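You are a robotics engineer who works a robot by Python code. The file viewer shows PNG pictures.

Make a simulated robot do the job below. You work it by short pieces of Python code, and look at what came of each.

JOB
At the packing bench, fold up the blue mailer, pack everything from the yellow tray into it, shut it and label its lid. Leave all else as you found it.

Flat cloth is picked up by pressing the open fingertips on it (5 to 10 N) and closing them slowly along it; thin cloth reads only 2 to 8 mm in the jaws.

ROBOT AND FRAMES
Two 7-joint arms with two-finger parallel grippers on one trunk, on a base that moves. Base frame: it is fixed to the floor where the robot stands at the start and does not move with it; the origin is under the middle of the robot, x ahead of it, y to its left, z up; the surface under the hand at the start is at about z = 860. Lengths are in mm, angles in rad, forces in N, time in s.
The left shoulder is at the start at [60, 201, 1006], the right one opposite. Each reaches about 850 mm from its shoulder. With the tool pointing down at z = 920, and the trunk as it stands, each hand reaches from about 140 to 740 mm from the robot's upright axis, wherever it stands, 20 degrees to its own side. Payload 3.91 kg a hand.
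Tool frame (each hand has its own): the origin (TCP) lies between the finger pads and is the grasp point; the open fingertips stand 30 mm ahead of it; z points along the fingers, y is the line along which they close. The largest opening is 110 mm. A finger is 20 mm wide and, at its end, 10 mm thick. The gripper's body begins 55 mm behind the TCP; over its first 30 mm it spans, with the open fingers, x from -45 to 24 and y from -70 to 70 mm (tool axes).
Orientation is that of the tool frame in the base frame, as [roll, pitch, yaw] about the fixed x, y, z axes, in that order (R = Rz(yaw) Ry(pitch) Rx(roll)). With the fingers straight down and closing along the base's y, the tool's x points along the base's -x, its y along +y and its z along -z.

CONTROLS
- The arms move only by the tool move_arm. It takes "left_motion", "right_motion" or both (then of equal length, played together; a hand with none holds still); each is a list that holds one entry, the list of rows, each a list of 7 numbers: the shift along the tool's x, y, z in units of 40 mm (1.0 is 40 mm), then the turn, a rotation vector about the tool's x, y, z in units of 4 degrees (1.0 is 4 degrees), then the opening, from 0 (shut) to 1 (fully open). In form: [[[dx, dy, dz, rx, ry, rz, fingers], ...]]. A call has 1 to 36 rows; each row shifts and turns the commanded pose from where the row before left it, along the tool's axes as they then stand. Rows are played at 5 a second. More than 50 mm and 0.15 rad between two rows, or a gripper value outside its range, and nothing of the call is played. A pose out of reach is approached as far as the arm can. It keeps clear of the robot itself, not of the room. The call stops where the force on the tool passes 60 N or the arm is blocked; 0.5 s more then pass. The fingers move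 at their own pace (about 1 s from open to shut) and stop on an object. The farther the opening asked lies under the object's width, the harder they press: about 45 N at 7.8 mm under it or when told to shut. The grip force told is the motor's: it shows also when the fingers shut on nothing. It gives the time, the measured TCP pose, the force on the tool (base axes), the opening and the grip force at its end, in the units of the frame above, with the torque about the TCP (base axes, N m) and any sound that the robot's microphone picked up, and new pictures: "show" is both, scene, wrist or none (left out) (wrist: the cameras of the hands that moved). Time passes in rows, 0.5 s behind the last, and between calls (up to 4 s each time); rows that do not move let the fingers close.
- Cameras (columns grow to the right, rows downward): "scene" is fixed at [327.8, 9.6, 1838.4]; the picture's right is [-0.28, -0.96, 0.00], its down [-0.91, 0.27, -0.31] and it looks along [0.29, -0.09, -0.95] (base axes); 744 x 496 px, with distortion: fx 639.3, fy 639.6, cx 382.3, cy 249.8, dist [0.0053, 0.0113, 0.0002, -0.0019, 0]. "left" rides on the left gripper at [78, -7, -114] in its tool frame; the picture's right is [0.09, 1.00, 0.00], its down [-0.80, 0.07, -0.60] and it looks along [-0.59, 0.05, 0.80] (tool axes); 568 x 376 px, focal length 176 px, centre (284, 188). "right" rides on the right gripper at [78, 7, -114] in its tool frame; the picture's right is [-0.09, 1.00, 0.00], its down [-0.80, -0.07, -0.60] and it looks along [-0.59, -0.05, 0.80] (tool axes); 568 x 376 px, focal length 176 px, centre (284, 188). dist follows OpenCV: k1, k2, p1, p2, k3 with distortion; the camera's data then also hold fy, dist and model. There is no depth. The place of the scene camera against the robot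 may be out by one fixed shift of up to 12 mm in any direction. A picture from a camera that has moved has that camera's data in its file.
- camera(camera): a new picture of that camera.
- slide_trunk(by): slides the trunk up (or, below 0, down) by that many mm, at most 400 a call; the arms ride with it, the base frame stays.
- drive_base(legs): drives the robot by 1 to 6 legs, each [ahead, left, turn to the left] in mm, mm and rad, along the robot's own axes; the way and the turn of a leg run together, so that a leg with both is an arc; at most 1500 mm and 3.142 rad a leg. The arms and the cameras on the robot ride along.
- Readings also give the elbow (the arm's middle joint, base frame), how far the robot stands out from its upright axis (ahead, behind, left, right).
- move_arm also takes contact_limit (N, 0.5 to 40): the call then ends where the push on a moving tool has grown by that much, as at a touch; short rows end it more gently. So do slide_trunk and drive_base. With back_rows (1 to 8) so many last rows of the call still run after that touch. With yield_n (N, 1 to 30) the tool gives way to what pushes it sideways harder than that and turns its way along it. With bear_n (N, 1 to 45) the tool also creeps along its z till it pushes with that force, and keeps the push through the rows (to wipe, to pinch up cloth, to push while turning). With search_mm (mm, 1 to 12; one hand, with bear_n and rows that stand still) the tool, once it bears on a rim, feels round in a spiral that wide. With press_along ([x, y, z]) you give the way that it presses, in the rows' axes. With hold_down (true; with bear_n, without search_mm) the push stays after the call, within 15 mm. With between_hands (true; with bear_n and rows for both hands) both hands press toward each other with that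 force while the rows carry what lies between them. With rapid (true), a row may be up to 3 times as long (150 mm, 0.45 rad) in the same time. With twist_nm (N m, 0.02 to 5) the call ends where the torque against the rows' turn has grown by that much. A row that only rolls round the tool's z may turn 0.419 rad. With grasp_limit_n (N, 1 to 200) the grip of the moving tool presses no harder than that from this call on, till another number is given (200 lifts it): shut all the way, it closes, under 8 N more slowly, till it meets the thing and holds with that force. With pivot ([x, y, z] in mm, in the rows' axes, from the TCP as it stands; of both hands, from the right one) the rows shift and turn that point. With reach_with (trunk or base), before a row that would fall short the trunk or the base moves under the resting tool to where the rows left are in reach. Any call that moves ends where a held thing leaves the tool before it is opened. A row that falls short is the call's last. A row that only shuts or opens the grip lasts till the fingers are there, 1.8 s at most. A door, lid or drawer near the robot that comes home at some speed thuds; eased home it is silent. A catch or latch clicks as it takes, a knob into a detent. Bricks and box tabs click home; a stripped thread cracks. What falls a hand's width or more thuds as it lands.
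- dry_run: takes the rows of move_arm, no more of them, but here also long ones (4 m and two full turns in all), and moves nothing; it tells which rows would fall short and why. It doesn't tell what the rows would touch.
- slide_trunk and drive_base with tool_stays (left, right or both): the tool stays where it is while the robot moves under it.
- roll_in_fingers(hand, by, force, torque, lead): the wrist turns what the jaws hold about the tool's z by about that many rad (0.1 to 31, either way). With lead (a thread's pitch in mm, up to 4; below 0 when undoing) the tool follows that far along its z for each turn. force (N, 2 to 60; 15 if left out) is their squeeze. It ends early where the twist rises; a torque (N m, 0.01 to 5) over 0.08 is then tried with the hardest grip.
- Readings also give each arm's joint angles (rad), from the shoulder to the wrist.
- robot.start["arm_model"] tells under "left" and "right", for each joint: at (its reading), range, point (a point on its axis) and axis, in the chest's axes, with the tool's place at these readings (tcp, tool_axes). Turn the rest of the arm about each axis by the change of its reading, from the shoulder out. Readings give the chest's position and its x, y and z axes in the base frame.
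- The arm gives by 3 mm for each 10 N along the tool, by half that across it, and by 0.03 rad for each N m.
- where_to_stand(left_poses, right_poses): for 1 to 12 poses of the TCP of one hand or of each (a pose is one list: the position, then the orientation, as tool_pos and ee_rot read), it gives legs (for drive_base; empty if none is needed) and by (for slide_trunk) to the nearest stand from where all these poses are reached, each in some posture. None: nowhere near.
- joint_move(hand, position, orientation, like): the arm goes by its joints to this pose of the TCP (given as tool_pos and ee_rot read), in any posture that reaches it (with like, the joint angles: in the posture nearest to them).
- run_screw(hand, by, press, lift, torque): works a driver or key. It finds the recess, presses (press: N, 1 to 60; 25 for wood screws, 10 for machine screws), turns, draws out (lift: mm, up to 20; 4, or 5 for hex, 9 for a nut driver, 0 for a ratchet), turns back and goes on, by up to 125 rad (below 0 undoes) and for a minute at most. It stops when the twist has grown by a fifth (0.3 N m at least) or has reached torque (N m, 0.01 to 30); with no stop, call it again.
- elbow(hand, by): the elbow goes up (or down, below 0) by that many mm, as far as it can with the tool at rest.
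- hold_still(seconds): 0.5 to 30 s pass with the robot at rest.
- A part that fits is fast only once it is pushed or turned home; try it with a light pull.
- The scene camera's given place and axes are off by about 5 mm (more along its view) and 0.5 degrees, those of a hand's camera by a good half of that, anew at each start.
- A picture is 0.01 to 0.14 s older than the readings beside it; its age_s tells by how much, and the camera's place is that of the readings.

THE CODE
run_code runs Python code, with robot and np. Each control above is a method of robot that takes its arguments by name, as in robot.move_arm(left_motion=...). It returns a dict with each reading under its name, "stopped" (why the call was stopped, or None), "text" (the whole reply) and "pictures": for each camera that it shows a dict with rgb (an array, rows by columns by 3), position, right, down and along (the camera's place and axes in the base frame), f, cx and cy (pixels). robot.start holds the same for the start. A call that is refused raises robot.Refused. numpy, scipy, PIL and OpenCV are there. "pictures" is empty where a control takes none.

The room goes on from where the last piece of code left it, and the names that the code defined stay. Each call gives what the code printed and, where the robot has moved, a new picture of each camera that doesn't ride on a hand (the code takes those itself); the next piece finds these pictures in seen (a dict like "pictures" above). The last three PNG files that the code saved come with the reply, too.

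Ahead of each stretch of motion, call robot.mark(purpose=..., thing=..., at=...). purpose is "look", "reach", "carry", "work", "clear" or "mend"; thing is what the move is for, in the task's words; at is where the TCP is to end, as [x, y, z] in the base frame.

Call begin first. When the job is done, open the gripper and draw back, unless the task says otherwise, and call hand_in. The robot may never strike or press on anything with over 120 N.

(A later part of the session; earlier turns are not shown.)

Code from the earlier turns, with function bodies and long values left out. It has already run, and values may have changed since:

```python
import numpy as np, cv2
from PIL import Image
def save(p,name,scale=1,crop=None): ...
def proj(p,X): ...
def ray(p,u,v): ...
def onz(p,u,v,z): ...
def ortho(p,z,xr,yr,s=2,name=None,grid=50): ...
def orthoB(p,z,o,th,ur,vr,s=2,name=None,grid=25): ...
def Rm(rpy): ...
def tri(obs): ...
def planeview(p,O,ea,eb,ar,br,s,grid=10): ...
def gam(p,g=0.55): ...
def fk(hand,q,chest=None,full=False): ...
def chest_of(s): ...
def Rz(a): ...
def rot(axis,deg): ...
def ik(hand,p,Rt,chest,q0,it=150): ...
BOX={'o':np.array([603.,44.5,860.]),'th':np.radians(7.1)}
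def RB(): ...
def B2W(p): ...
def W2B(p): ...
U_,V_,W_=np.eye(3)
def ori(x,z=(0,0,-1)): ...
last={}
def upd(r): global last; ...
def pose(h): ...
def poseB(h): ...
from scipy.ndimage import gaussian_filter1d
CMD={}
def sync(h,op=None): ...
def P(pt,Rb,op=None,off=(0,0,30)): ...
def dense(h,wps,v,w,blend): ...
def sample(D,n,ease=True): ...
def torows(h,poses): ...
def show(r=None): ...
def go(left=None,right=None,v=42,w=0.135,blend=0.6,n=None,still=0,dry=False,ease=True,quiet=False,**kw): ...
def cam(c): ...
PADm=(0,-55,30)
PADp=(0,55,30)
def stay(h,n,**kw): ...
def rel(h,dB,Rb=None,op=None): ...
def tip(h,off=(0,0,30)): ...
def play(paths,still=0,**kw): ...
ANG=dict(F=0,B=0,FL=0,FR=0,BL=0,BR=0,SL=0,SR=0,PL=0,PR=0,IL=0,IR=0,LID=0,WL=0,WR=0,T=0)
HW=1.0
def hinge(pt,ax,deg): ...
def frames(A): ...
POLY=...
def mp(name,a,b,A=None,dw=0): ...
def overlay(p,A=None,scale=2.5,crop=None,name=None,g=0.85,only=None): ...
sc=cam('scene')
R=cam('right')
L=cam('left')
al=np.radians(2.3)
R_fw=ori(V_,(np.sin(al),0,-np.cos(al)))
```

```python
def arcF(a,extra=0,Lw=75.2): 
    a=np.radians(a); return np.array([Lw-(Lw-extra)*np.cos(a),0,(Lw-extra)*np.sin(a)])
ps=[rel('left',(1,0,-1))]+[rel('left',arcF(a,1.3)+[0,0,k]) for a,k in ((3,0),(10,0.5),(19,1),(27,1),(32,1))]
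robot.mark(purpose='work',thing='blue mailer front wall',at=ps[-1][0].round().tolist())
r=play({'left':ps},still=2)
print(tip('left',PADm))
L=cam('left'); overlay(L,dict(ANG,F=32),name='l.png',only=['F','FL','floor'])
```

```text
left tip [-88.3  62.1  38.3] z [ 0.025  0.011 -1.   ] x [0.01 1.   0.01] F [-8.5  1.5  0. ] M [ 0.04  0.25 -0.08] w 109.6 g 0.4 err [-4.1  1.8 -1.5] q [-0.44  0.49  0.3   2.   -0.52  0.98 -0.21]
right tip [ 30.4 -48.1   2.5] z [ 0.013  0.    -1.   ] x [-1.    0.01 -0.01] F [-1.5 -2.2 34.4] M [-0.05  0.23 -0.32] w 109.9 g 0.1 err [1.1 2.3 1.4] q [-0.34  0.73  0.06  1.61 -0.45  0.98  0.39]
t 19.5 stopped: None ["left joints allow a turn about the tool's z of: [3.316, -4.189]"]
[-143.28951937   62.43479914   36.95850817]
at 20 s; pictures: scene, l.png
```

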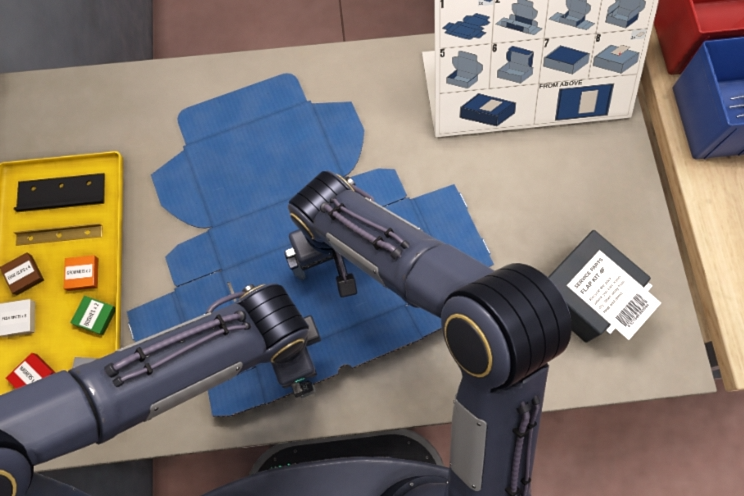

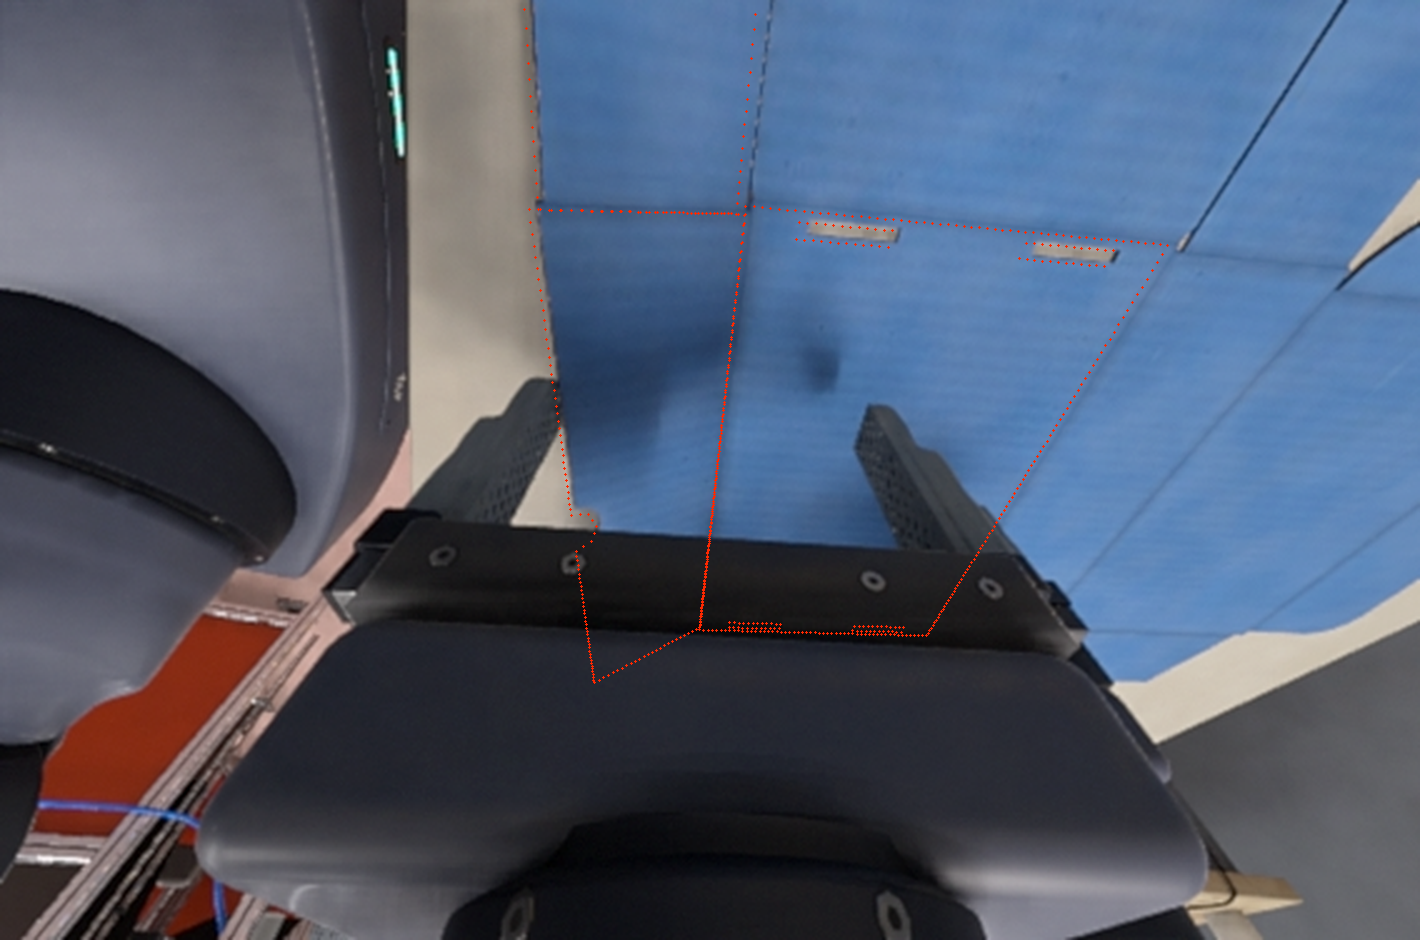

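```python
BOX['o'][2]=859.6; HW=1.3
base=arcF(32)
ps=[rel('left',arcF(a,e)-base) for a,e in ((38,0.2),(47,0.4),(56,0.6),(65,1.0),(72,2.0),(76,3.0))]
robot.mark(purpose='work',thing='blue mailer front wall',at=ps[-1][0].round().tolist())
r=play({'left':ps},still=2)
print(tip('left',PADm))
L=cam('left'); overlay(L,dict(ANG,F=76),name='l.png',only=['F','FL','floor'])
```

```text
left tip [-39.2  60.3  70.6] z [ 0.027  0.005 -1.   ] x [0. 1. 0.] F [-3.4 -0.2  3. ] M [-0.01  0.21 -0.05] w 109.6 g 0.2 err [-1.4  0.2 -0.9] q [-0.37  0.49  0.3   1.84 -0.5   1.1  -0.35]
right tip [ 30.4 -48.1   4. ] z [ 0.011  0.    -1.   ] x [-1.    0.01 -0.01] F [-1.5 -1.4 34.9] M [-0.02  0.23 -0.29] w 109.9 g 0.2 err [1.2 2.3 1.4] q [-0.34  0.73  0.06  1.61 -0.45  0.98  0.39]
t 21.2 stopped: None ["left joints allow a turn about the tool's z of: [2.269, -2.967]"]
[-94.14738376  60.55994993  69.14857649]
at 21 s; pictures: scene, l.png
```

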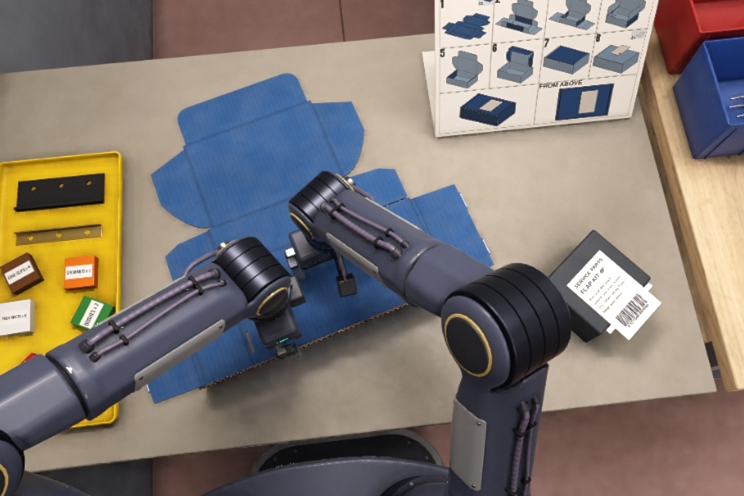

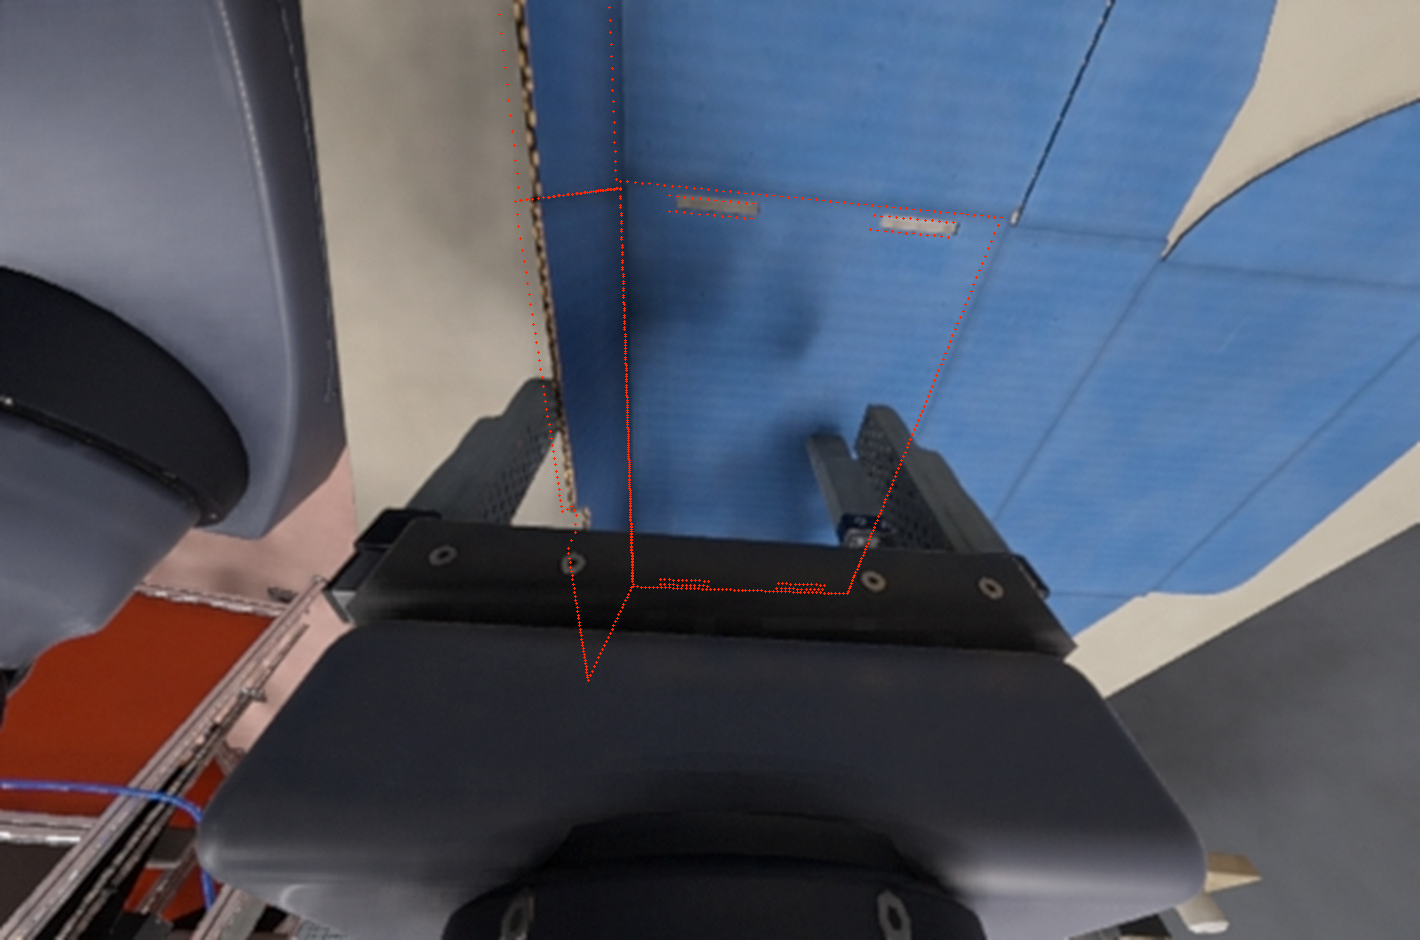

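```python
BOX['o'][:2]+=(RB()@np.array([1.6,0,0]))[:2]; BOX['th']-=np.radians(0.35)
def wallF(a,r_,v): 
    a=np.radians(a); return (-81-r_*np.cos(a)-1.5*np.sin(a),v,HW+r_*np.sin(a)-1.5*np.cos(a))
ps=[P(wallF(a,r_,v),R_fw,1,PADm) for a,r_,v in ((86,66,66),(96,63,75),(106,62,84),(115,62,90),(120,62,92))]
_=go(left=ps,dry=True)
robot.mark(purpose='work',thing='blue mailer front wall',at=ps[-1][0].round().tolist())
r=play({'left':ps},still=2)
L=cam('left'); overlay(L,dict(ANG,F=120),name='l1.png',only=['F','FL','floor'],scale=2)
ps=[P(wallF(a,r_,92),R_fw,1,PADm) for a,r_ in ((112,63),(98,64),(86,65),(80,66))]
r=play({'left':ps},still=2)
L=cam('left'); overlay(L,dict(ANG,F=90),name='l.png',only=['F','FL','floor'],scale=2)
```

```text
dry 2 every row is in reach
left tip [ 1.3 93.1 58.9] z [ 0.034  0.001 -0.999] x [-0.  1.  0.] F [-2.1 -1.8  2.4] M [-0.04  0.19  0.09] w 109.6 g 0.1 err [-2.2  1.   1. ] q [-0.26  0.48  0.26  1.83 -0.52  1.06 -0.48]
right tip [ 29.1 -47.8   4. ] z [ 0.011  0.001 -1.   ] x [-1.    0.   -0.01] F [-2.2 -1.6 35.4] M [-0.06  0.23 -0.3 ] w 109.8 g 0.0 err [1.2 2.4 1.4] q [-0.34  0.73  0.06  1.61 -0.44  0.98  0.39]
t 22.7 stopped: None ["left joints allow a turn about the tool's z of: [2.967, -4.712]"]
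left tip [-39.4  93.8  68.6] z [ 0.041  0.006 -0.999] x [0.   1.   0.01] F [ 0.2  0.5 -0.7] M [0.06 0.   0.02] w 109.6 g 0.2 err [-0.5  1.6  0.4] q [-0.32  0.41  0.29  1.93 -0.51  1.06 -0.4 ]
right tip [ 29.1 -47.8   4. ] z [ 0.011  0.001 -1.   ] x [-1.    0.   -0.01] F [-2.8 -2.3 35.9] M [-0.04  0.28 -0.31] w 109.8 g 0.1 err [1.2 2.4 1.4] q [-0.34  0.73  0.06  1.61 -0.44  0.98  0.39]
t 24.0 stopped: None ["left joints allow a turn about the tool's z of: [3.142, -4.712]"]
at 24 s; pictures: scene, l1.png, l.png
```

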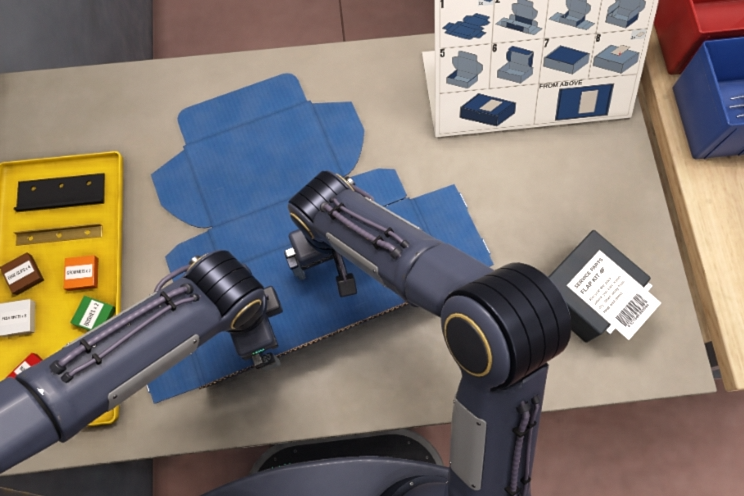

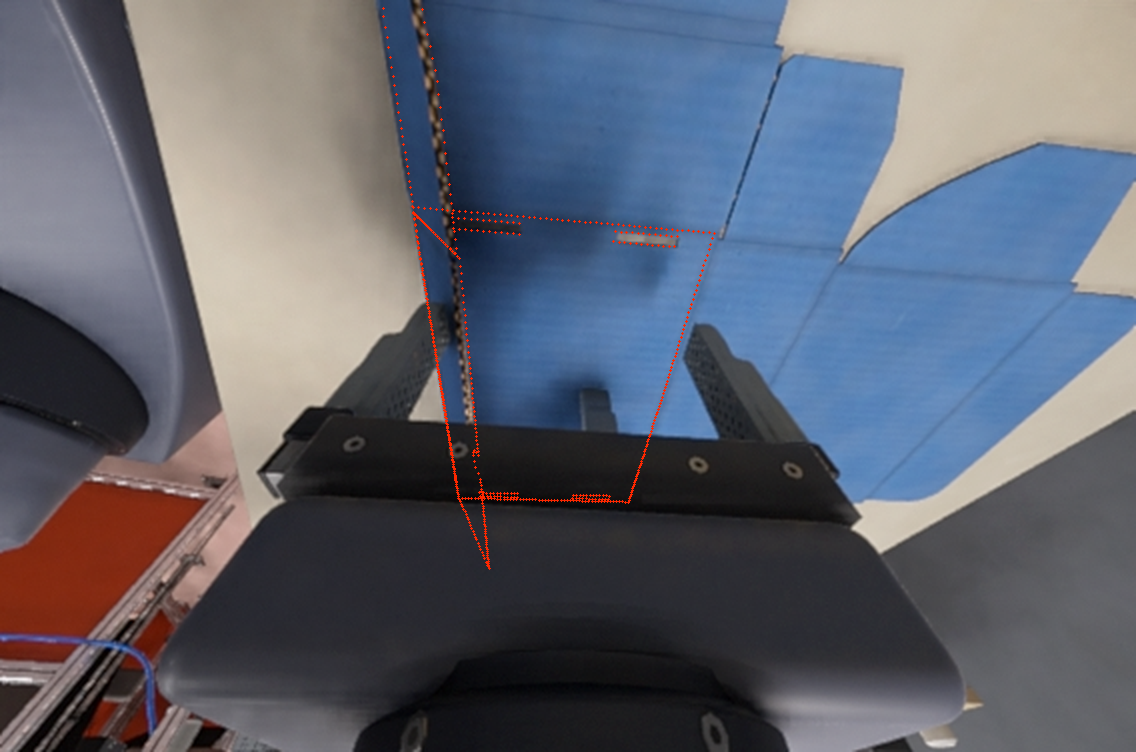

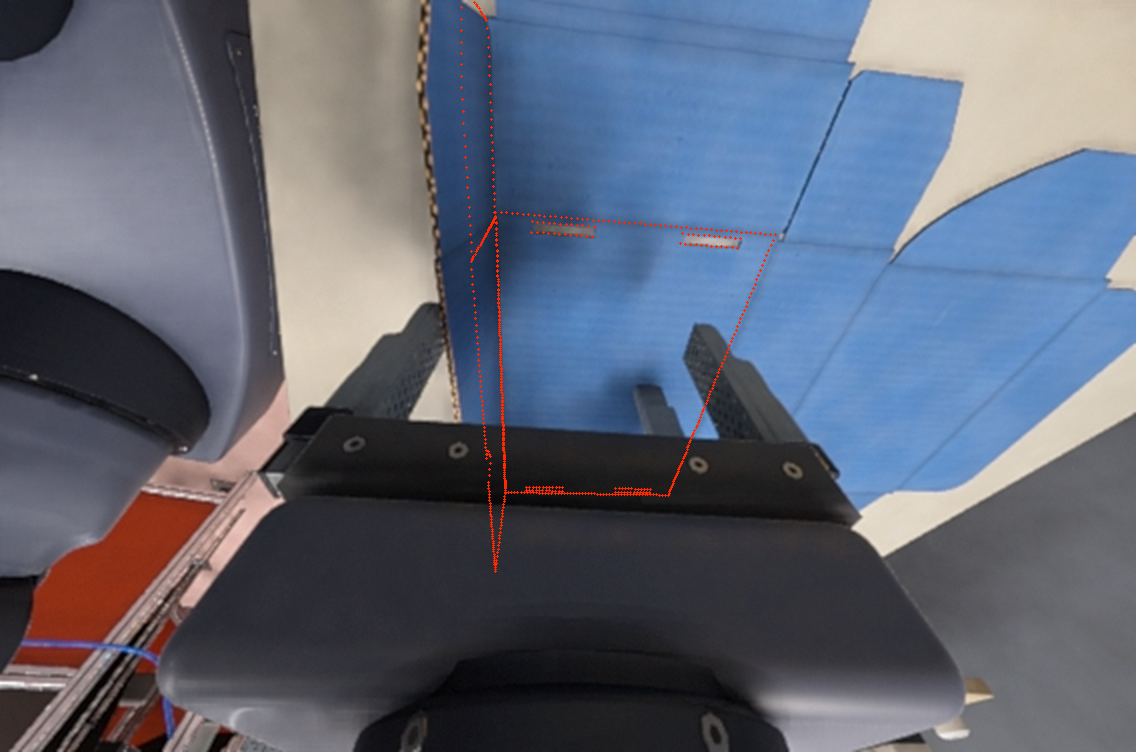

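```python
ps=[P(wallF(a,r_,92),R_fw,1,PADm) for a,r_ in ((92,64),(108,63),(122,62),(132,62),(136,62))]
robot.mark(purpose='work',thing='blue mailer front wall',at=ps[-1][0].round().tolist())
r=play({'left':ps},still=2)
L=cam('left'); overlay(L,dict(ANG,F=135),name='l1.png',only=['F','FL','floor'],scale=2)
ps=[P(wallF(a,r_,92),R_fw,1,PADm) for a,r_ in ((128,63),(112,65),(94,69),(80,73))]
r=play({'left':ps})
L=cam('left'); overlay(L,dict(ANG,F=90),name='l.png',only=['F','FL','floor'],scale=2)
```

```text
left tip [16.6 93.9 47.9] z [ 0.032  0.006 -0.999] x [0.   1.   0.01] F [-4.  -0.1  2.9] M [-0.01  0.28  0.  ] w 109.6 g 0.2 err [-0.7  1.7  0.3] q [-0.24  0.52  0.24  1.8  -0.54  1.05 -0.51]
right tip [ 29.1 -47.8   4. ] z [ 0.011  0.001 -1.   ] x [-1.    0.   -0.01] F [-3.3 -0.5 35. ] M [ 0.01  0.24 -0.28] w 109.8 g 0.0 err [1.2 2.4 1.4] q [-0.34  0.73  0.06  1.61 -0.45  0.98  0.39]
t 25.5 stopped: None ["left joints allow a turn about the tool's z of: [2.793, -2.967]"]
left tip [-41.5  93.5  74. ] z [ 0.044  0.006 -0.999] x [0.   1.   0.01] F [ 0.  -0.6 -0.2] M [ 0.    0.02 -0.02] w 109.6 g 0.2 err [-1.4  1.3 -1.1] q [-0.33  0.39  0.29  1.93 -0.5   1.08 -0.4 ]
right tip [ 29.1 -47.8   4. ] z [ 0.011  0.001 -1.   ] x [-1.    0.   -0.01] F [-2.7 -1.6 34.8] M [-0.01  0.23 -0.31] w 109.8 g 0.1 err [1.2 2.4 1.4] q [-0.34  0.73  0.06  1.61 -0.44  0.98  0.39]
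t 26.7 stopped: None ["left joints allow a turn about the tool's z of: [3.142, -4.712]"]
at 27 s; pictures: scene, l1.png, l.png
```

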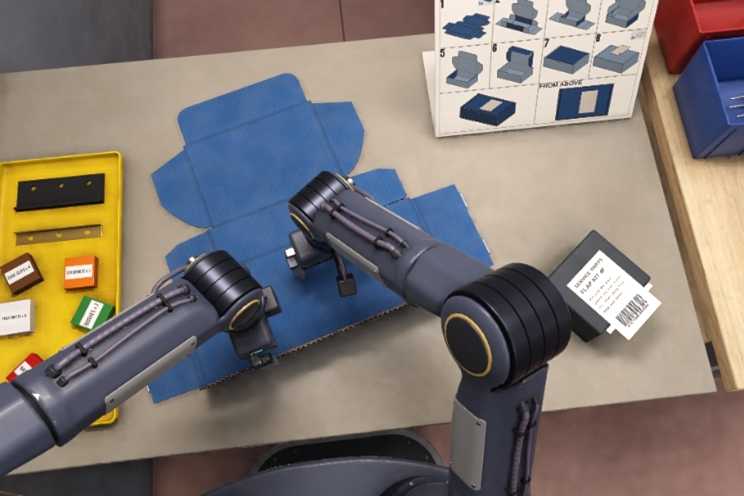

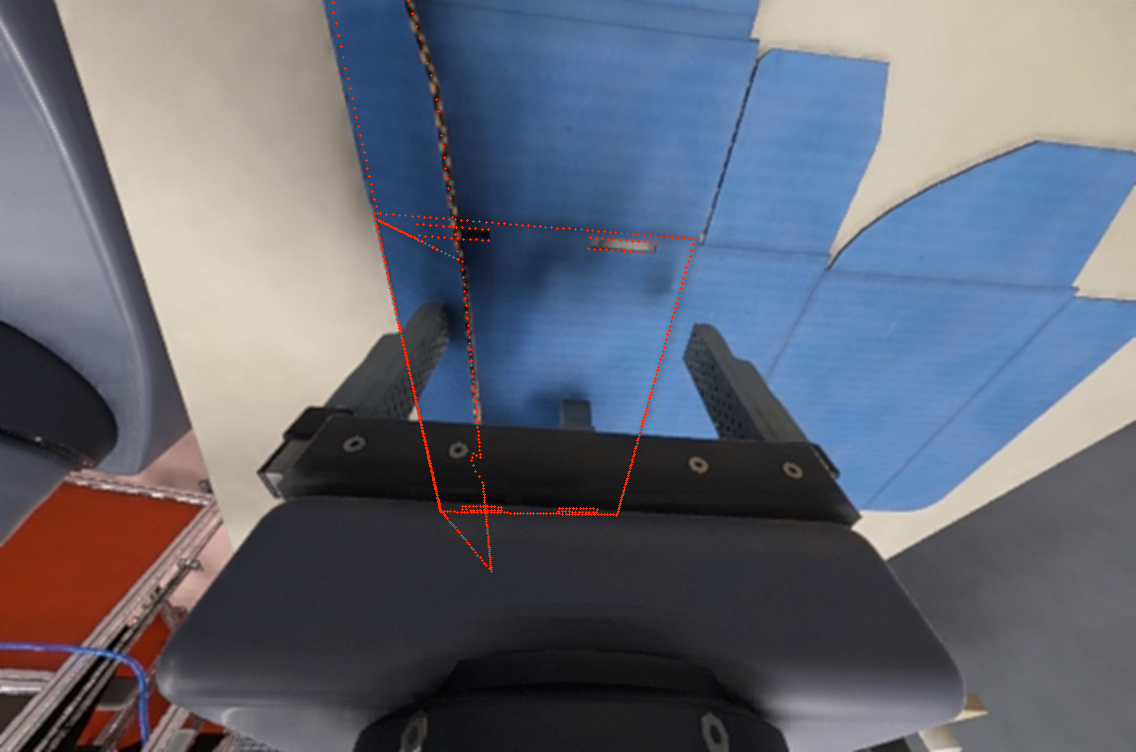

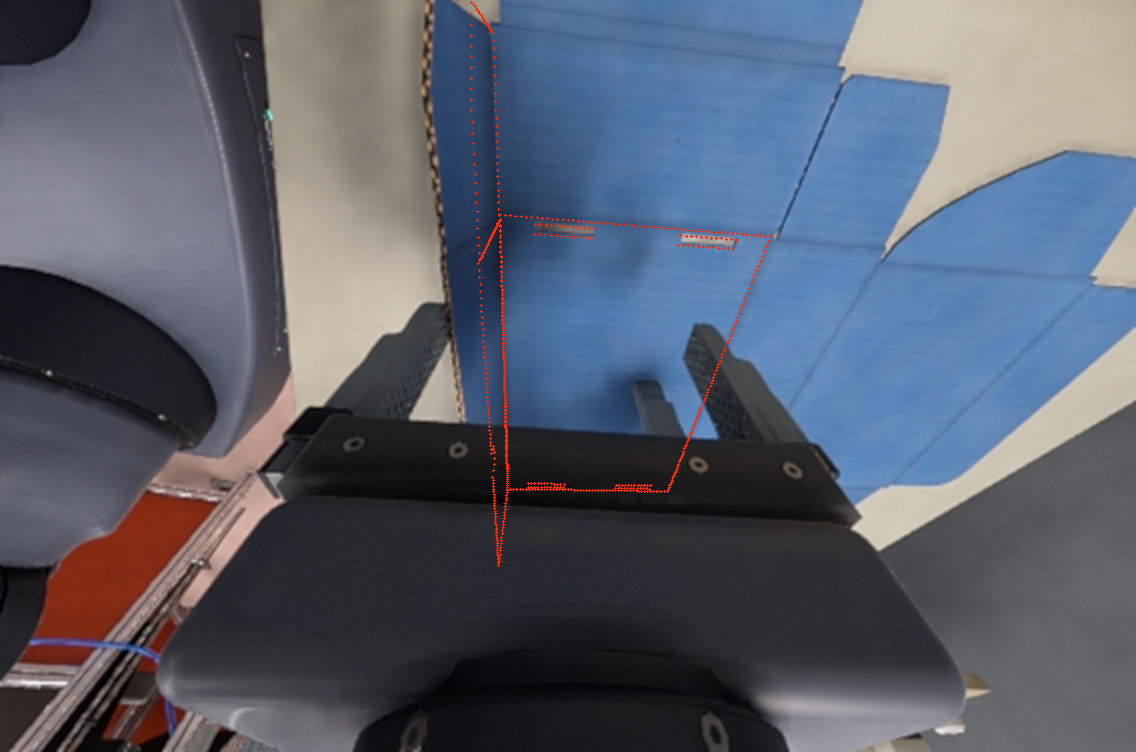

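```python
ANG['F']=78
def boxpts(x,y,z,st_=4):
    g=[np.linspace(a,b,max(2,int(abs(b-a)/st_)+1)) for a,b in (x,y,z)]
    X=np.stack(np.meshgrid(*g,indexing='ij'),-1); m=np.zeros(X.shape[:3],bool)
    m[[0,-1]]=1; m[:,[0,-1]]=1; m[:,:,[0,-1]]=1
    return X[m]
def cylpts(r_,z0,z1,st_=6):
    a=np.linspace(0,2*np.pi,int(2*np.pi*r_/st_)); z=np.linspace(z0,z1,int(abs(z1-z0)/st_)+2)
    A,Z=np.meshgrid(a,z); return np.stack([r_*np.cos(A),r_*np.sin(A),Z],-1).reshape(-1,3)
def sph(c,r_,n=500):
    i=np.arange(n)+.5; ph=np.arccos(1-2*i/n); t=np.pi*(1+5**.5)*i
    return np.array(c)+r_*np.stack([np.cos(t)*np.sin(ph),np.sin(t)*np.sin(ph),np.cos(ph)],-1)
def handparts(h,op):
    g=op*55; cy=-7 if h=='left' else 7; d={}
    for s,n in ((1,'f+'),(-1,'f-')):
        d[n]=np.vstack([boxpts((-10,10),(s*g,s*(g+10)),(2,30),3),boxpts((-10,10),(s*g,s*(g+15)),(-55,2),3)])
    d['body']=np.vstack([boxpts((-24,24),(-54,54),(-125,-55)),boxpts((-45,-24),(-20,20),(-130,-55)),boxpts((-12,12),(-g-17,g+17),(-70,-50)),cylpts(40,-170,-125)])
    d['wrist']=sph((0,0,-205),52)
    d['cam']=np.vstack([boxpts((-14,14),(-14,14),(-22,2))@rot(V_,-36.5).T+[78,cy,-114],np.linspace((85,cy,-128),(30,0,-135),12)])
    return d
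def polydist(Q,poly):
    poly=np.array(poly,float); a=poly; b=np.roll(poly,-1,0); e=b-a
    w=Q[:,None,:2]-a; t=np.clip((w*e).sum(-1)/(e*e).sum(-1),0,1)
    d=np.linalg.norm(w-t[...,None]*e,axis=-1).min(1)
    y=Q[:,1:2]; c=((a[:,1]>y)!=(b[:,1]>y))&(Q[:,0:1]<a[:,0]+(y-a[:,1])*e[:,0]/np.where(e[:,1]==0,1e-9,e[:,1]))
    d[c.sum(1)%2==1]=0
    return np.hypot(d,Q[:,2]-HW)
def clear(h,wp,A=None,thr=20,other=None):
    p,Rt,op=wp; op=CMD[h][2] if op is None else op; T=frames(A or ANG); out={}
    for n,X in handparts(h,op).items():
        Xw=p+X@Rt.T; Xb=W2B(Xw)
        if Xb[:,2].min()<thr: out[n+'/bench']=round(Xb[:,2].min())
        for k,poly in POLY.items():
            if abs(T[k][2,2]-1)<1e-6 and abs(T[k][2,3])<1e-6: continue
            Q=(Xb-T[k][:3,3])@T[k][:3,:3]; d=polydist(Q,poly).min()-1.3
            if d<thr: out[n+'/'+k]=round(d)
        if other is not None:
            from scipy.spatial import cKDTree
            oh='left' if h=='right' else 'right'
            Y=other[0]+np.vstack(list(handparts(oh,CMD[oh][2] if other[2] is None else other[2]).values()))@other[1].T
            d=cKDTree(Y).query(Xw)[0].min()
            if d<thr+20: out[n+'/other']=round(d)
    return out
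def drawhand(im,p,h,wp,scale,crop):
    X=wp[0]+np.vstack(list(handparts(h,wp[2]).values()))@wp[1].T
    for u,v in ((proj(p,X[::3])+0.5-crop[:2])*scale-0.5):
        if 0<=u<im.shape[1] and 0<=v<im.shape[0]: im[int(v),int(u)]=(0,255,0)
sc=cam('scene'); crop=(170,150,420,420)
im=overlay(sc,scale=5,crop=crop)
for h in ('left','right'): drawhand(im,sc,h,(*pose(h),1),5,crop)
Image.fromarray(im).save('s.png')
for lean,u0 in ((40,25),(38,20),(42,28)):
    le=np.radians(lean); Rh=ori(-U_,(np.sin(le),0,-np.cos(le)))
    wp=P((u0-10*np.cos(le),-120,2.6),Rh,1,(10,0,30))
    print(lean,u0,clear('right',wp,dict(ANG,B=119,LID=10),30),clear('right',wp,dict(ANG,F=90),30))
```

```text
40 25 {'f+/bench': 3, 'f-/bench': 3, 'body/F': 26, 'body/LID': 7, 'body/T': 15, 'body/FR': 27, 'body/WR': 7, 'wrist/LID': 18, 'wrist/T': 4, 'wrist/WR': 22, 'cam/F': 25, 'cam/FR': 26} {'f+/bench': 3, 'f-/bench': 3, 'body/F': 13, 'body/FR': 14}
38 20 {'f+/bench': 3, 'f-/bench': 3, 'body/F': 26, 'body/LID': 7, 'body/T': 12, 'body/FR': 27, 'body/WR': 7, 'wrist/LID': 16, 'wrist/T': 0, 'wrist/WR': 21, 'cam/F': 29} {'f+/bench': 3, 'f-/bench': 3, 'body/F': 13, 'body/FR': 14}
42 28 {'f+/bench': 3, 'f-/bench': 3, 'body/F': 23, 'body/LID': 7, 'body/T': 19, 'body/FR': 25, 'body/WR': 7, 'wrist/LID': 22, 'wrist/T': 10, 'wrist/WR': 25, 'cam/F': 24, 'cam/FR': 25} {'f+/bench': 3, 'f-/bench': 3, 'body/F': 11, 'body/FR': 13}
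at 27 s; pictures: s.png
```

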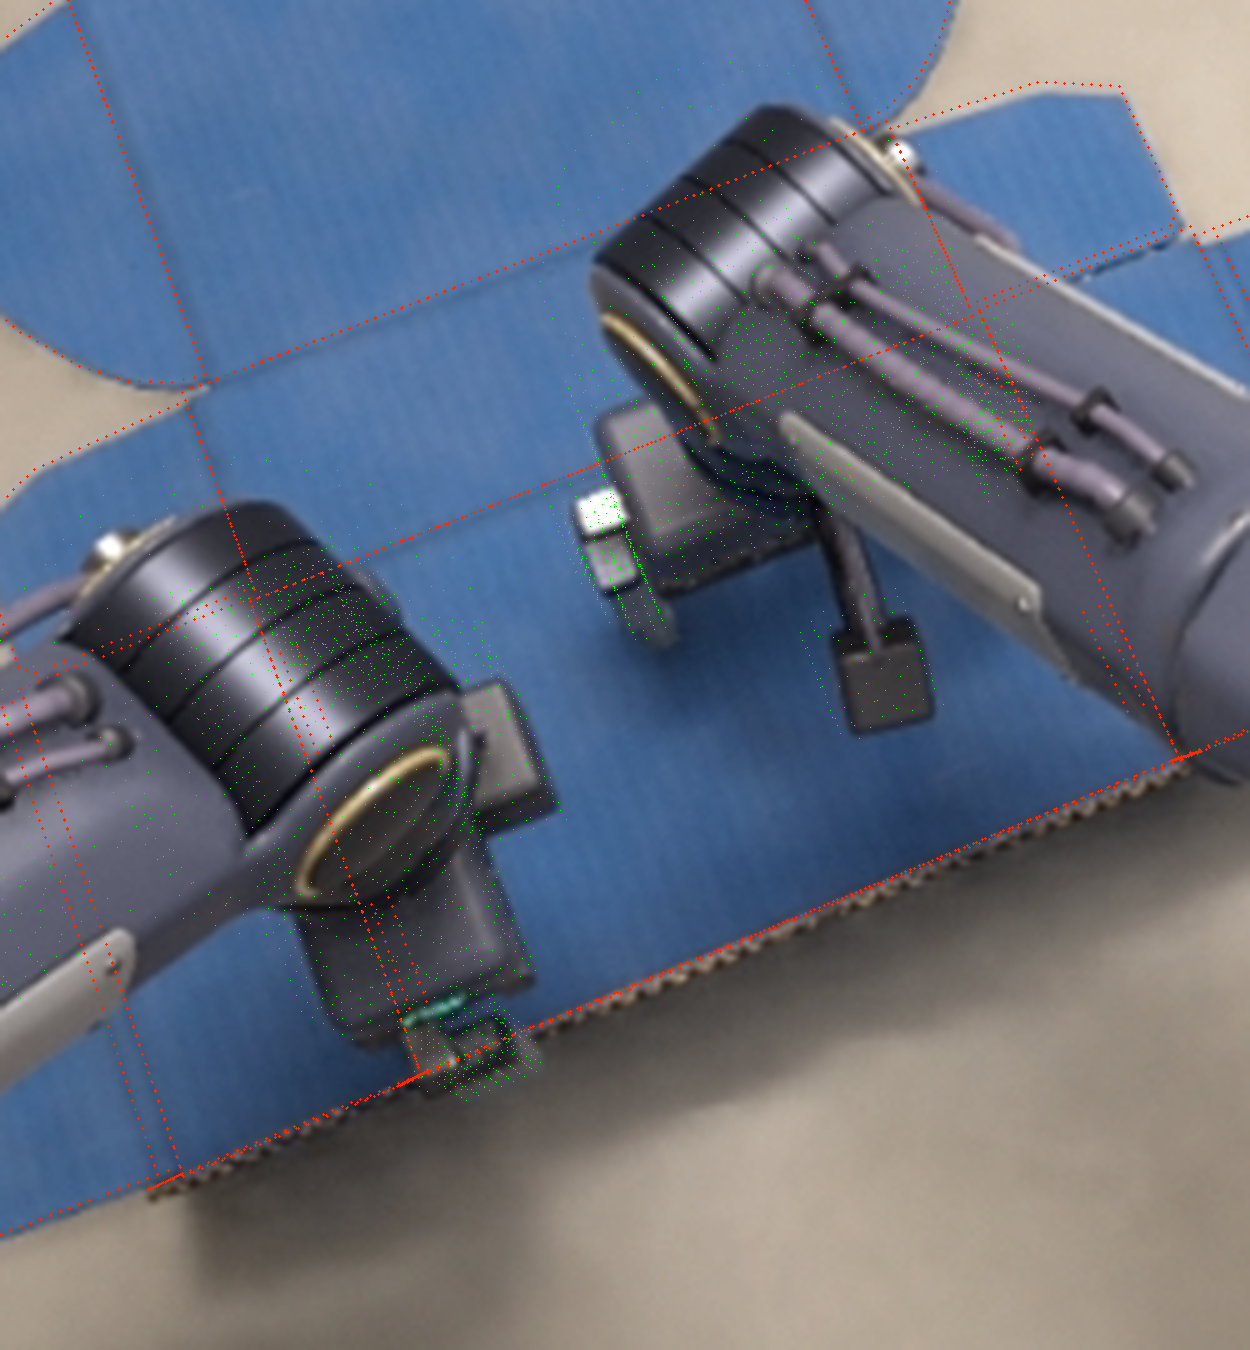

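```python
def leanR(deg): 
    le=np.radians(deg); return ori(-U_,(np.sin(le),0,-np.cos(le)))
def tiltV(al,s=1,x=-U_):
    "fingers point toward the box's middle from side s, al degrees off the vertical"
    a=np.radians(al); return ori(x,(0,-s*np.sin(a),-np.cos(a)))
Rh=leanR(42)
rw=[P((29,-52,18),leanR(3),1),P((22,-110,32),leanR(36),1,(10,0,30)),P((18,-120,22),Rh,1,(10,0,30)),P((18,-120,7),Rh,1,(10,0,30))]
lw=[rel('left',(-2,0,22)),P((200,185,60),tiltV(2),1,PADp),P((238,185,22),tiltV(2),1,PADp),P((238,185,5),tiltV(2),1,PADp)]
def check(left=None,right=None,A=None,thr=12,**kw):
    PS=go(left=left,right=right,dry=True,**kw)
    for i in range(len(list(PS.values())[0])):
        for h in PS:
            oh='left' if h=='right' else 'right'
            o=PS[oh][i] if oh in PS else tuple(CMD[oh])
            c={k:v for k,v in clear(h,PS[h][i],A,thr,o).items() if not (k.startswith('f') and k.endswith('bench') and v>=0)}
            if c: print(i,h,c)
check(lw,rw)
ch=chest_of(last)
q,ep,er,pts=ik('right',rw[-1][0],rw[-1][1],ch,last['right_joint angles']); print(q.round(2),W2B(pts[3]).round(),W2B(pts[5]).round())
```

```text
dry 16 every row is in reach
0 left {'f-/F': 8}
[-0.9   0.64 -0.9   2.22 -0.82 -0.31  0.76] [-279.  -54.  455.] [-132. -120.  188.]
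at 27 s; pictures: scene
```

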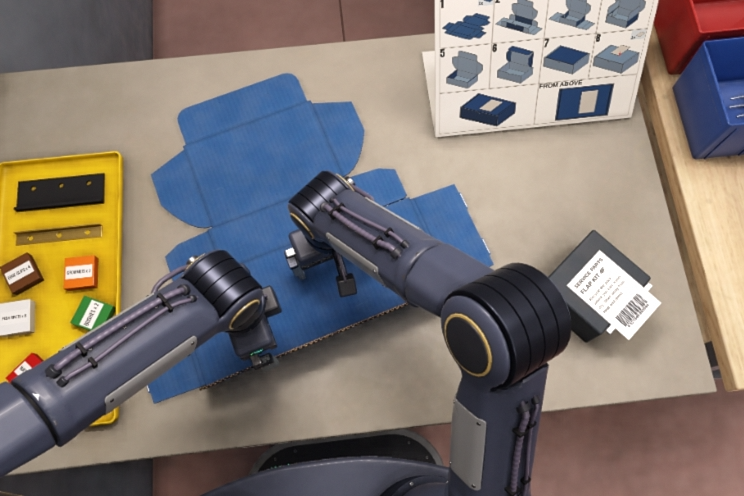

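```python
rw[-1]=P((18,-120,14),Rh,1,(10,0,30))
robot.mark(purpose='reach',thing='blue mailer lid (left wing)',at=lw[-1][0].round().tolist())
r=go(left=lw,right=rw)
print(tip('right',(10,55,30)),tip('right',(10,-55,30)),tip('left',PADp),W2B(last['right_elbow']))
L=cam('left'); overlay(L,name='l.png',scale=2.5); R=cam('right'); overlay(R,name='r.png',scale=2)
```

```text
left tip [236.9 130.7   7. ] z [ 0.003 -0.028 -1.   ] x [-1.    0.01 -0.  ] F [-0.3 -0.4  0. ] M [-0.03 -0.01 -0.02] w 109.6 g 0.2 err [-1.2  0.4  0.1] q [-0.13  0.95 -0.08  0.99 -0.27  1.23  0.45]
right tip [  26.7 -117.6   10.4] z [ 0.672  0.006 -0.74 ] x [-0.74 -0.01 -0.67] F [-0.5  1.8  8. ] M [ 0.01 -0.08  0.07] w 110.2 g 0.0 err [  1.2   2.2 -10.4] q [-0.94  0.68 -0.96  2.23 -0.85 -0.37  0.81]
t 31.0 stopped: None ["left joints allow a turn about the tool's z of: [3.665, -2.967]", "right joints allow a turn about the tool's z of: [5.585, -4.887]"]
[ 18.83852417 -62.64720922   3.72955426] [  19.70237807 -172.64374065    3.59982681] [237.18453749 185.63001689   5.49415799] [-272.30733488  -38.55873847  452.1       ]
at 31 s; pictures: scene, l.png, r.png
```

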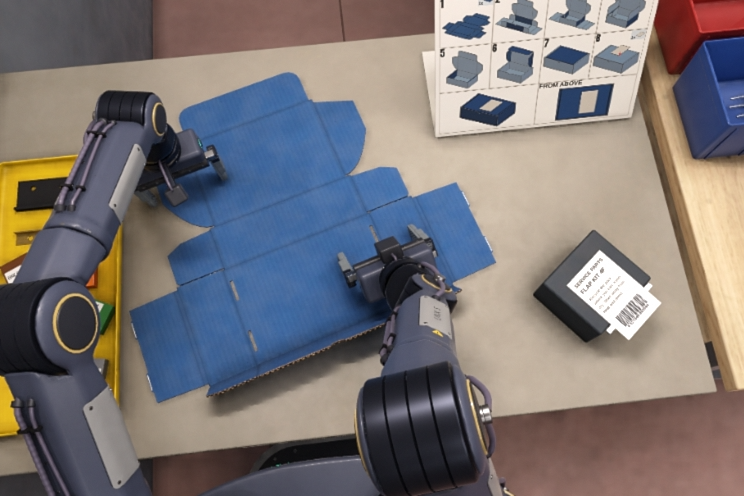

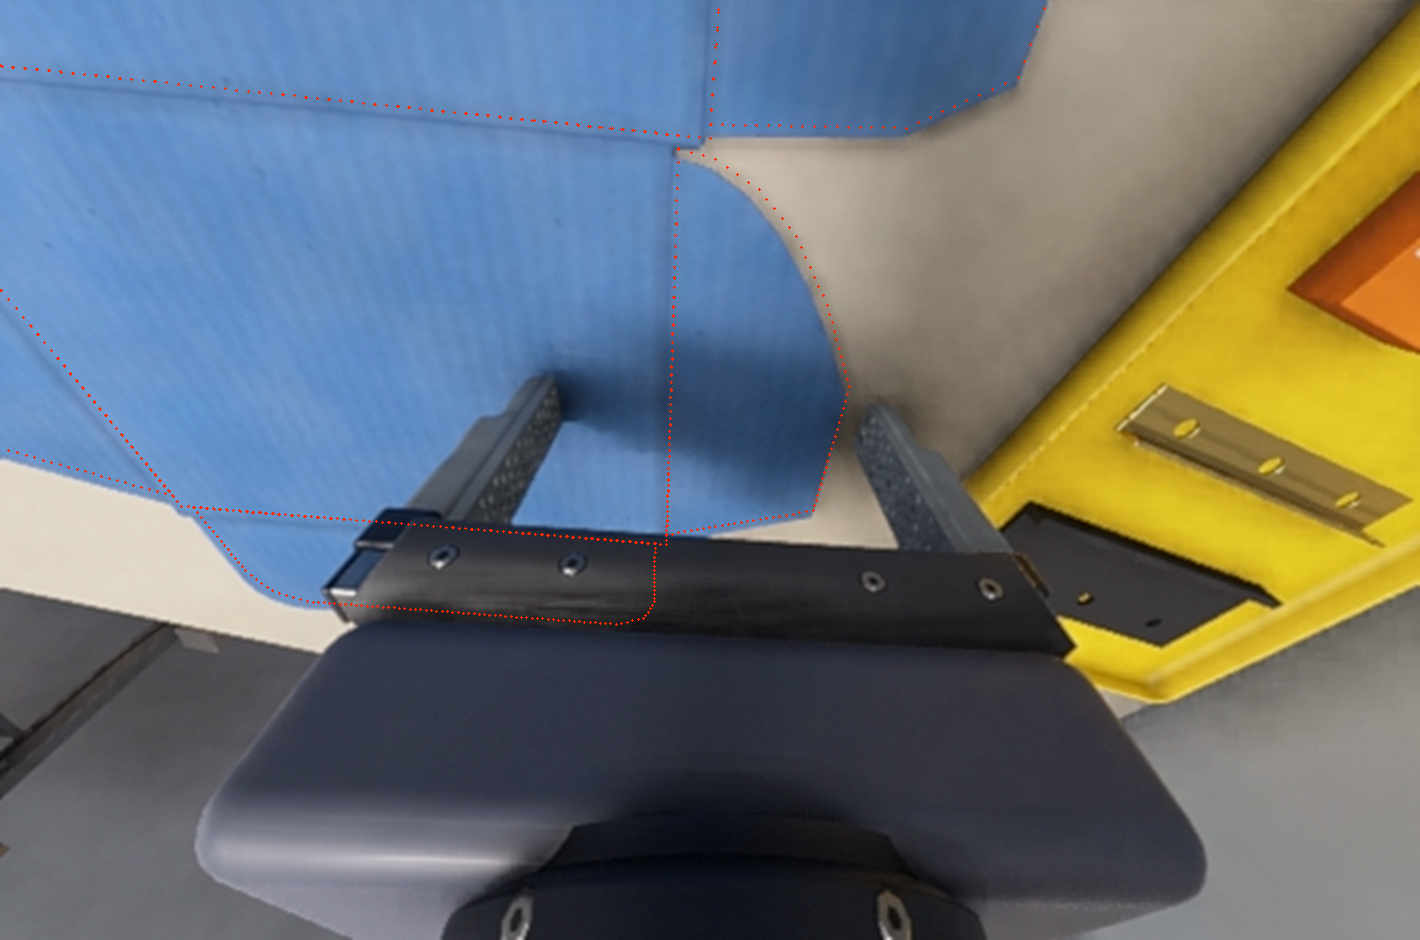

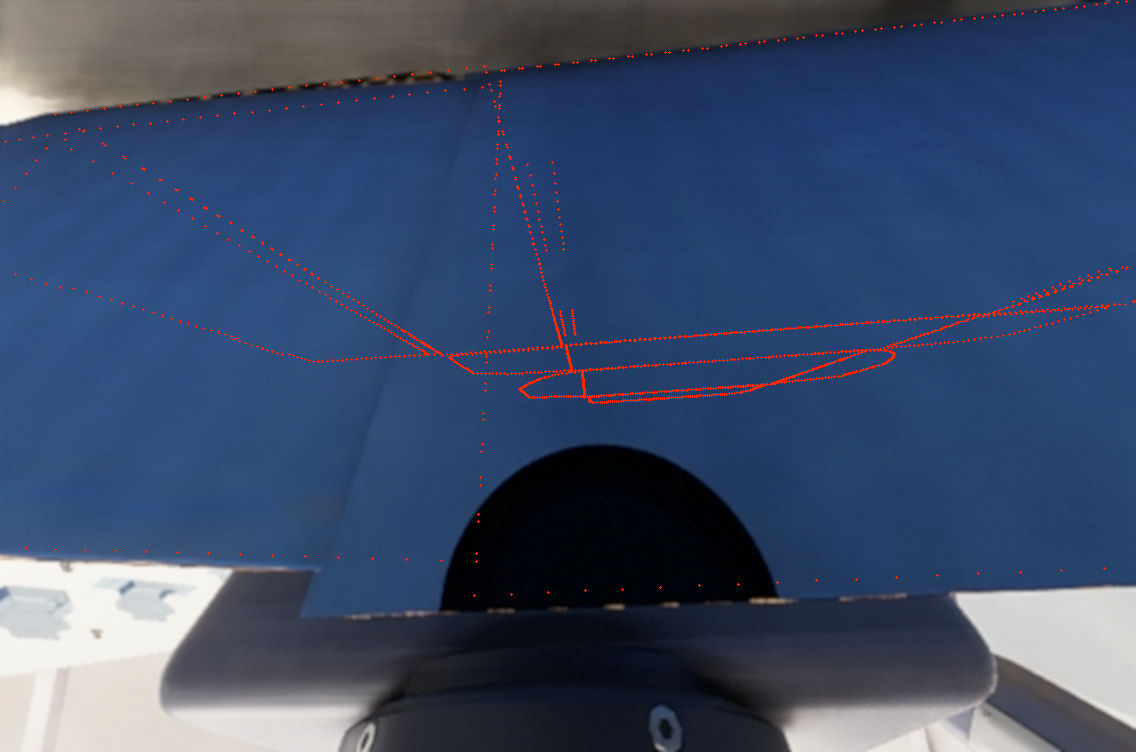

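```python
from scipy.optimize import least_squares
from scipy.ndimage import map_coordinates, gaussian_filter
# scene-camera correction: make it agree with the hand cameras on the first, flat blank
SCD=np.array([603.-599,44.5-44,0.])+np.array([0.6,0,1.5])
def fixsc(p):
    q=dict(p); q['position']=np.array([327.8,9.6,1838.4])+SCD; return q
def cam(c):
    p=robot.camera(camera=c)['pictures'][c]
    return fixsc(p) if c=='scene' else p
def blueness(p):
    f=p['rgb'].astype(float)+3; return (f[...,2]-f[...,0])/(f[...,2]+f[...,0])
def fitpose(p,A,names,it=3,rng=6,free=(),prior=None,verbose=True,fixed=False):
    "fit box pose (and chosen angles) to outline edges blue|not blue"
    Bn=gaussian_filter(blueness(p),0.6); Gy=p['rgb'].astype(float).mean(-1)
    S=[]
    for k in names:
        poly=np.array(POLY[k],float)
        for a,b in zip(poly,np.roll(poly,-1,0)):
            n=int(np.linalg.norm(b-a)/5)
            for t in (np.arange(n)+.5)/max(n,1): S.append((k,a+(b-a)*t,(b-a)/np.linalg.norm(b-a)))
    o0=BOX['o'].copy(); th0=BOX['th']
    def pts(x,S,d=0):
        A2=dict(A); A2.update({k:A[k]+x[3+i] for i,k in enumerate(free)}); T=frames(A2)
        X=np.array([(T[k]@np.array([*(q+d*e),HW,1]))[:3] for k,q,e in S])
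        return o0+Rz(th0)@np.array([x[0],x[1],0])+X@Rz(th0+np.radians(x[2])).T
    x=np.zeros(3+len(free))
    for _ in range(it):
        X=pts(x,S); ok=((X-p['position'])@p['along'])>20
        uv=proj(p,X); tg=proj(p,pts(x,S,1))-uv; tg/=np.linalg.norm(tg,axis=1)[:,None]+1e-9; nn=np.stack([-tg[:,1],tg[:,0]],-1)
        ts=np.arange(-rng,rng+.01,0.25); Q=uv[:,None]+ts[None,:,None]*nn[:,None]
        H,Wd=Bn.shape; ok&=(Q[...,0].min(1)>1)&(Q[...,0].max(1)<Wd-2)&(Q[...,1].min(1)>1)&(Q[...,1].max(1)<H-2)
        pr=map_coordinates(Bn,[Q[...,1],Q[...,0]],order=1,mode='nearest'); gy=map_coordinates(Gy,[Q[...,1],Q[...,0]],order=1,mode='nearest')
        fl=pr[:,0]<pr[:,-1]; hi=np.where(fl,pr[:,-1],pr[:,0]); lo=np.where(fl,pr[:,0],pr[:,-1])
        ok&=(hi>0.25)&(lo<0.0)&(lo>-0.25)
        col=np.stack([map_coordinates(p['rgb'][...,0].astype(float),[Q[...,1],Q[...,0]],order=1,mode='nearest')],-1)[...,0]
        g=np.abs(np.gradient(gaussian_filter1d(col,2,axis=1),axis=1)); j=g.argmax(1); ok&=(j>1)&(j<len(ts)-2)
        tgt=uv+ts[j][:,None]*nn; I=np.where(ok)[0]; S2=[S[i] for i in I]
        w0=[1e3]*3 if fixed else [0.02,0.02,0.05]
        f=lambda x:np.r_[((proj(p,pts(x,S2))-tgt[I])*nn[I]).sum(1),x*np.r_[w0,[0.01]*len(free)]]
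        sol=least_squares(f,x,loss='cauchy',f_scale=0.6); x=sol.x
    if verbose: print('fit',len(I),'pts du,dv,dth',x[:3].round(2),{k:round(A[k]+x[3+i],1) for i,k in enumerate(free)},'med',np.median(np.abs(sol.fun)).round(2))
    return x
def applyfit(x):
    BOX['o']=BOX['o']+RB()@np.array([x[0],x[1],0]); BOX['th']+=np.radians(x[2])
sc=cam('scene')
flat=['SL','SR','IL','IR','BL','BR','WL','WR','T']
x=fitpose(sc,ANG,flat); xl=fitpose(L,ANG,['BL','WL','T','WR'])
applyfit(x)
overlay(sc,dict(ANG,F=60),scale=5,crop=(120,160,510,420),name='s.png')
```

```text
fit 269 pts du,dv,dth [ 2.54 -4.04 -0.11] {} med 0.25
fit 100 pts du,dv,dth [ 5.15 -4.35  0.93] {} med 1.0
at 31 s; pictures: s.png
```

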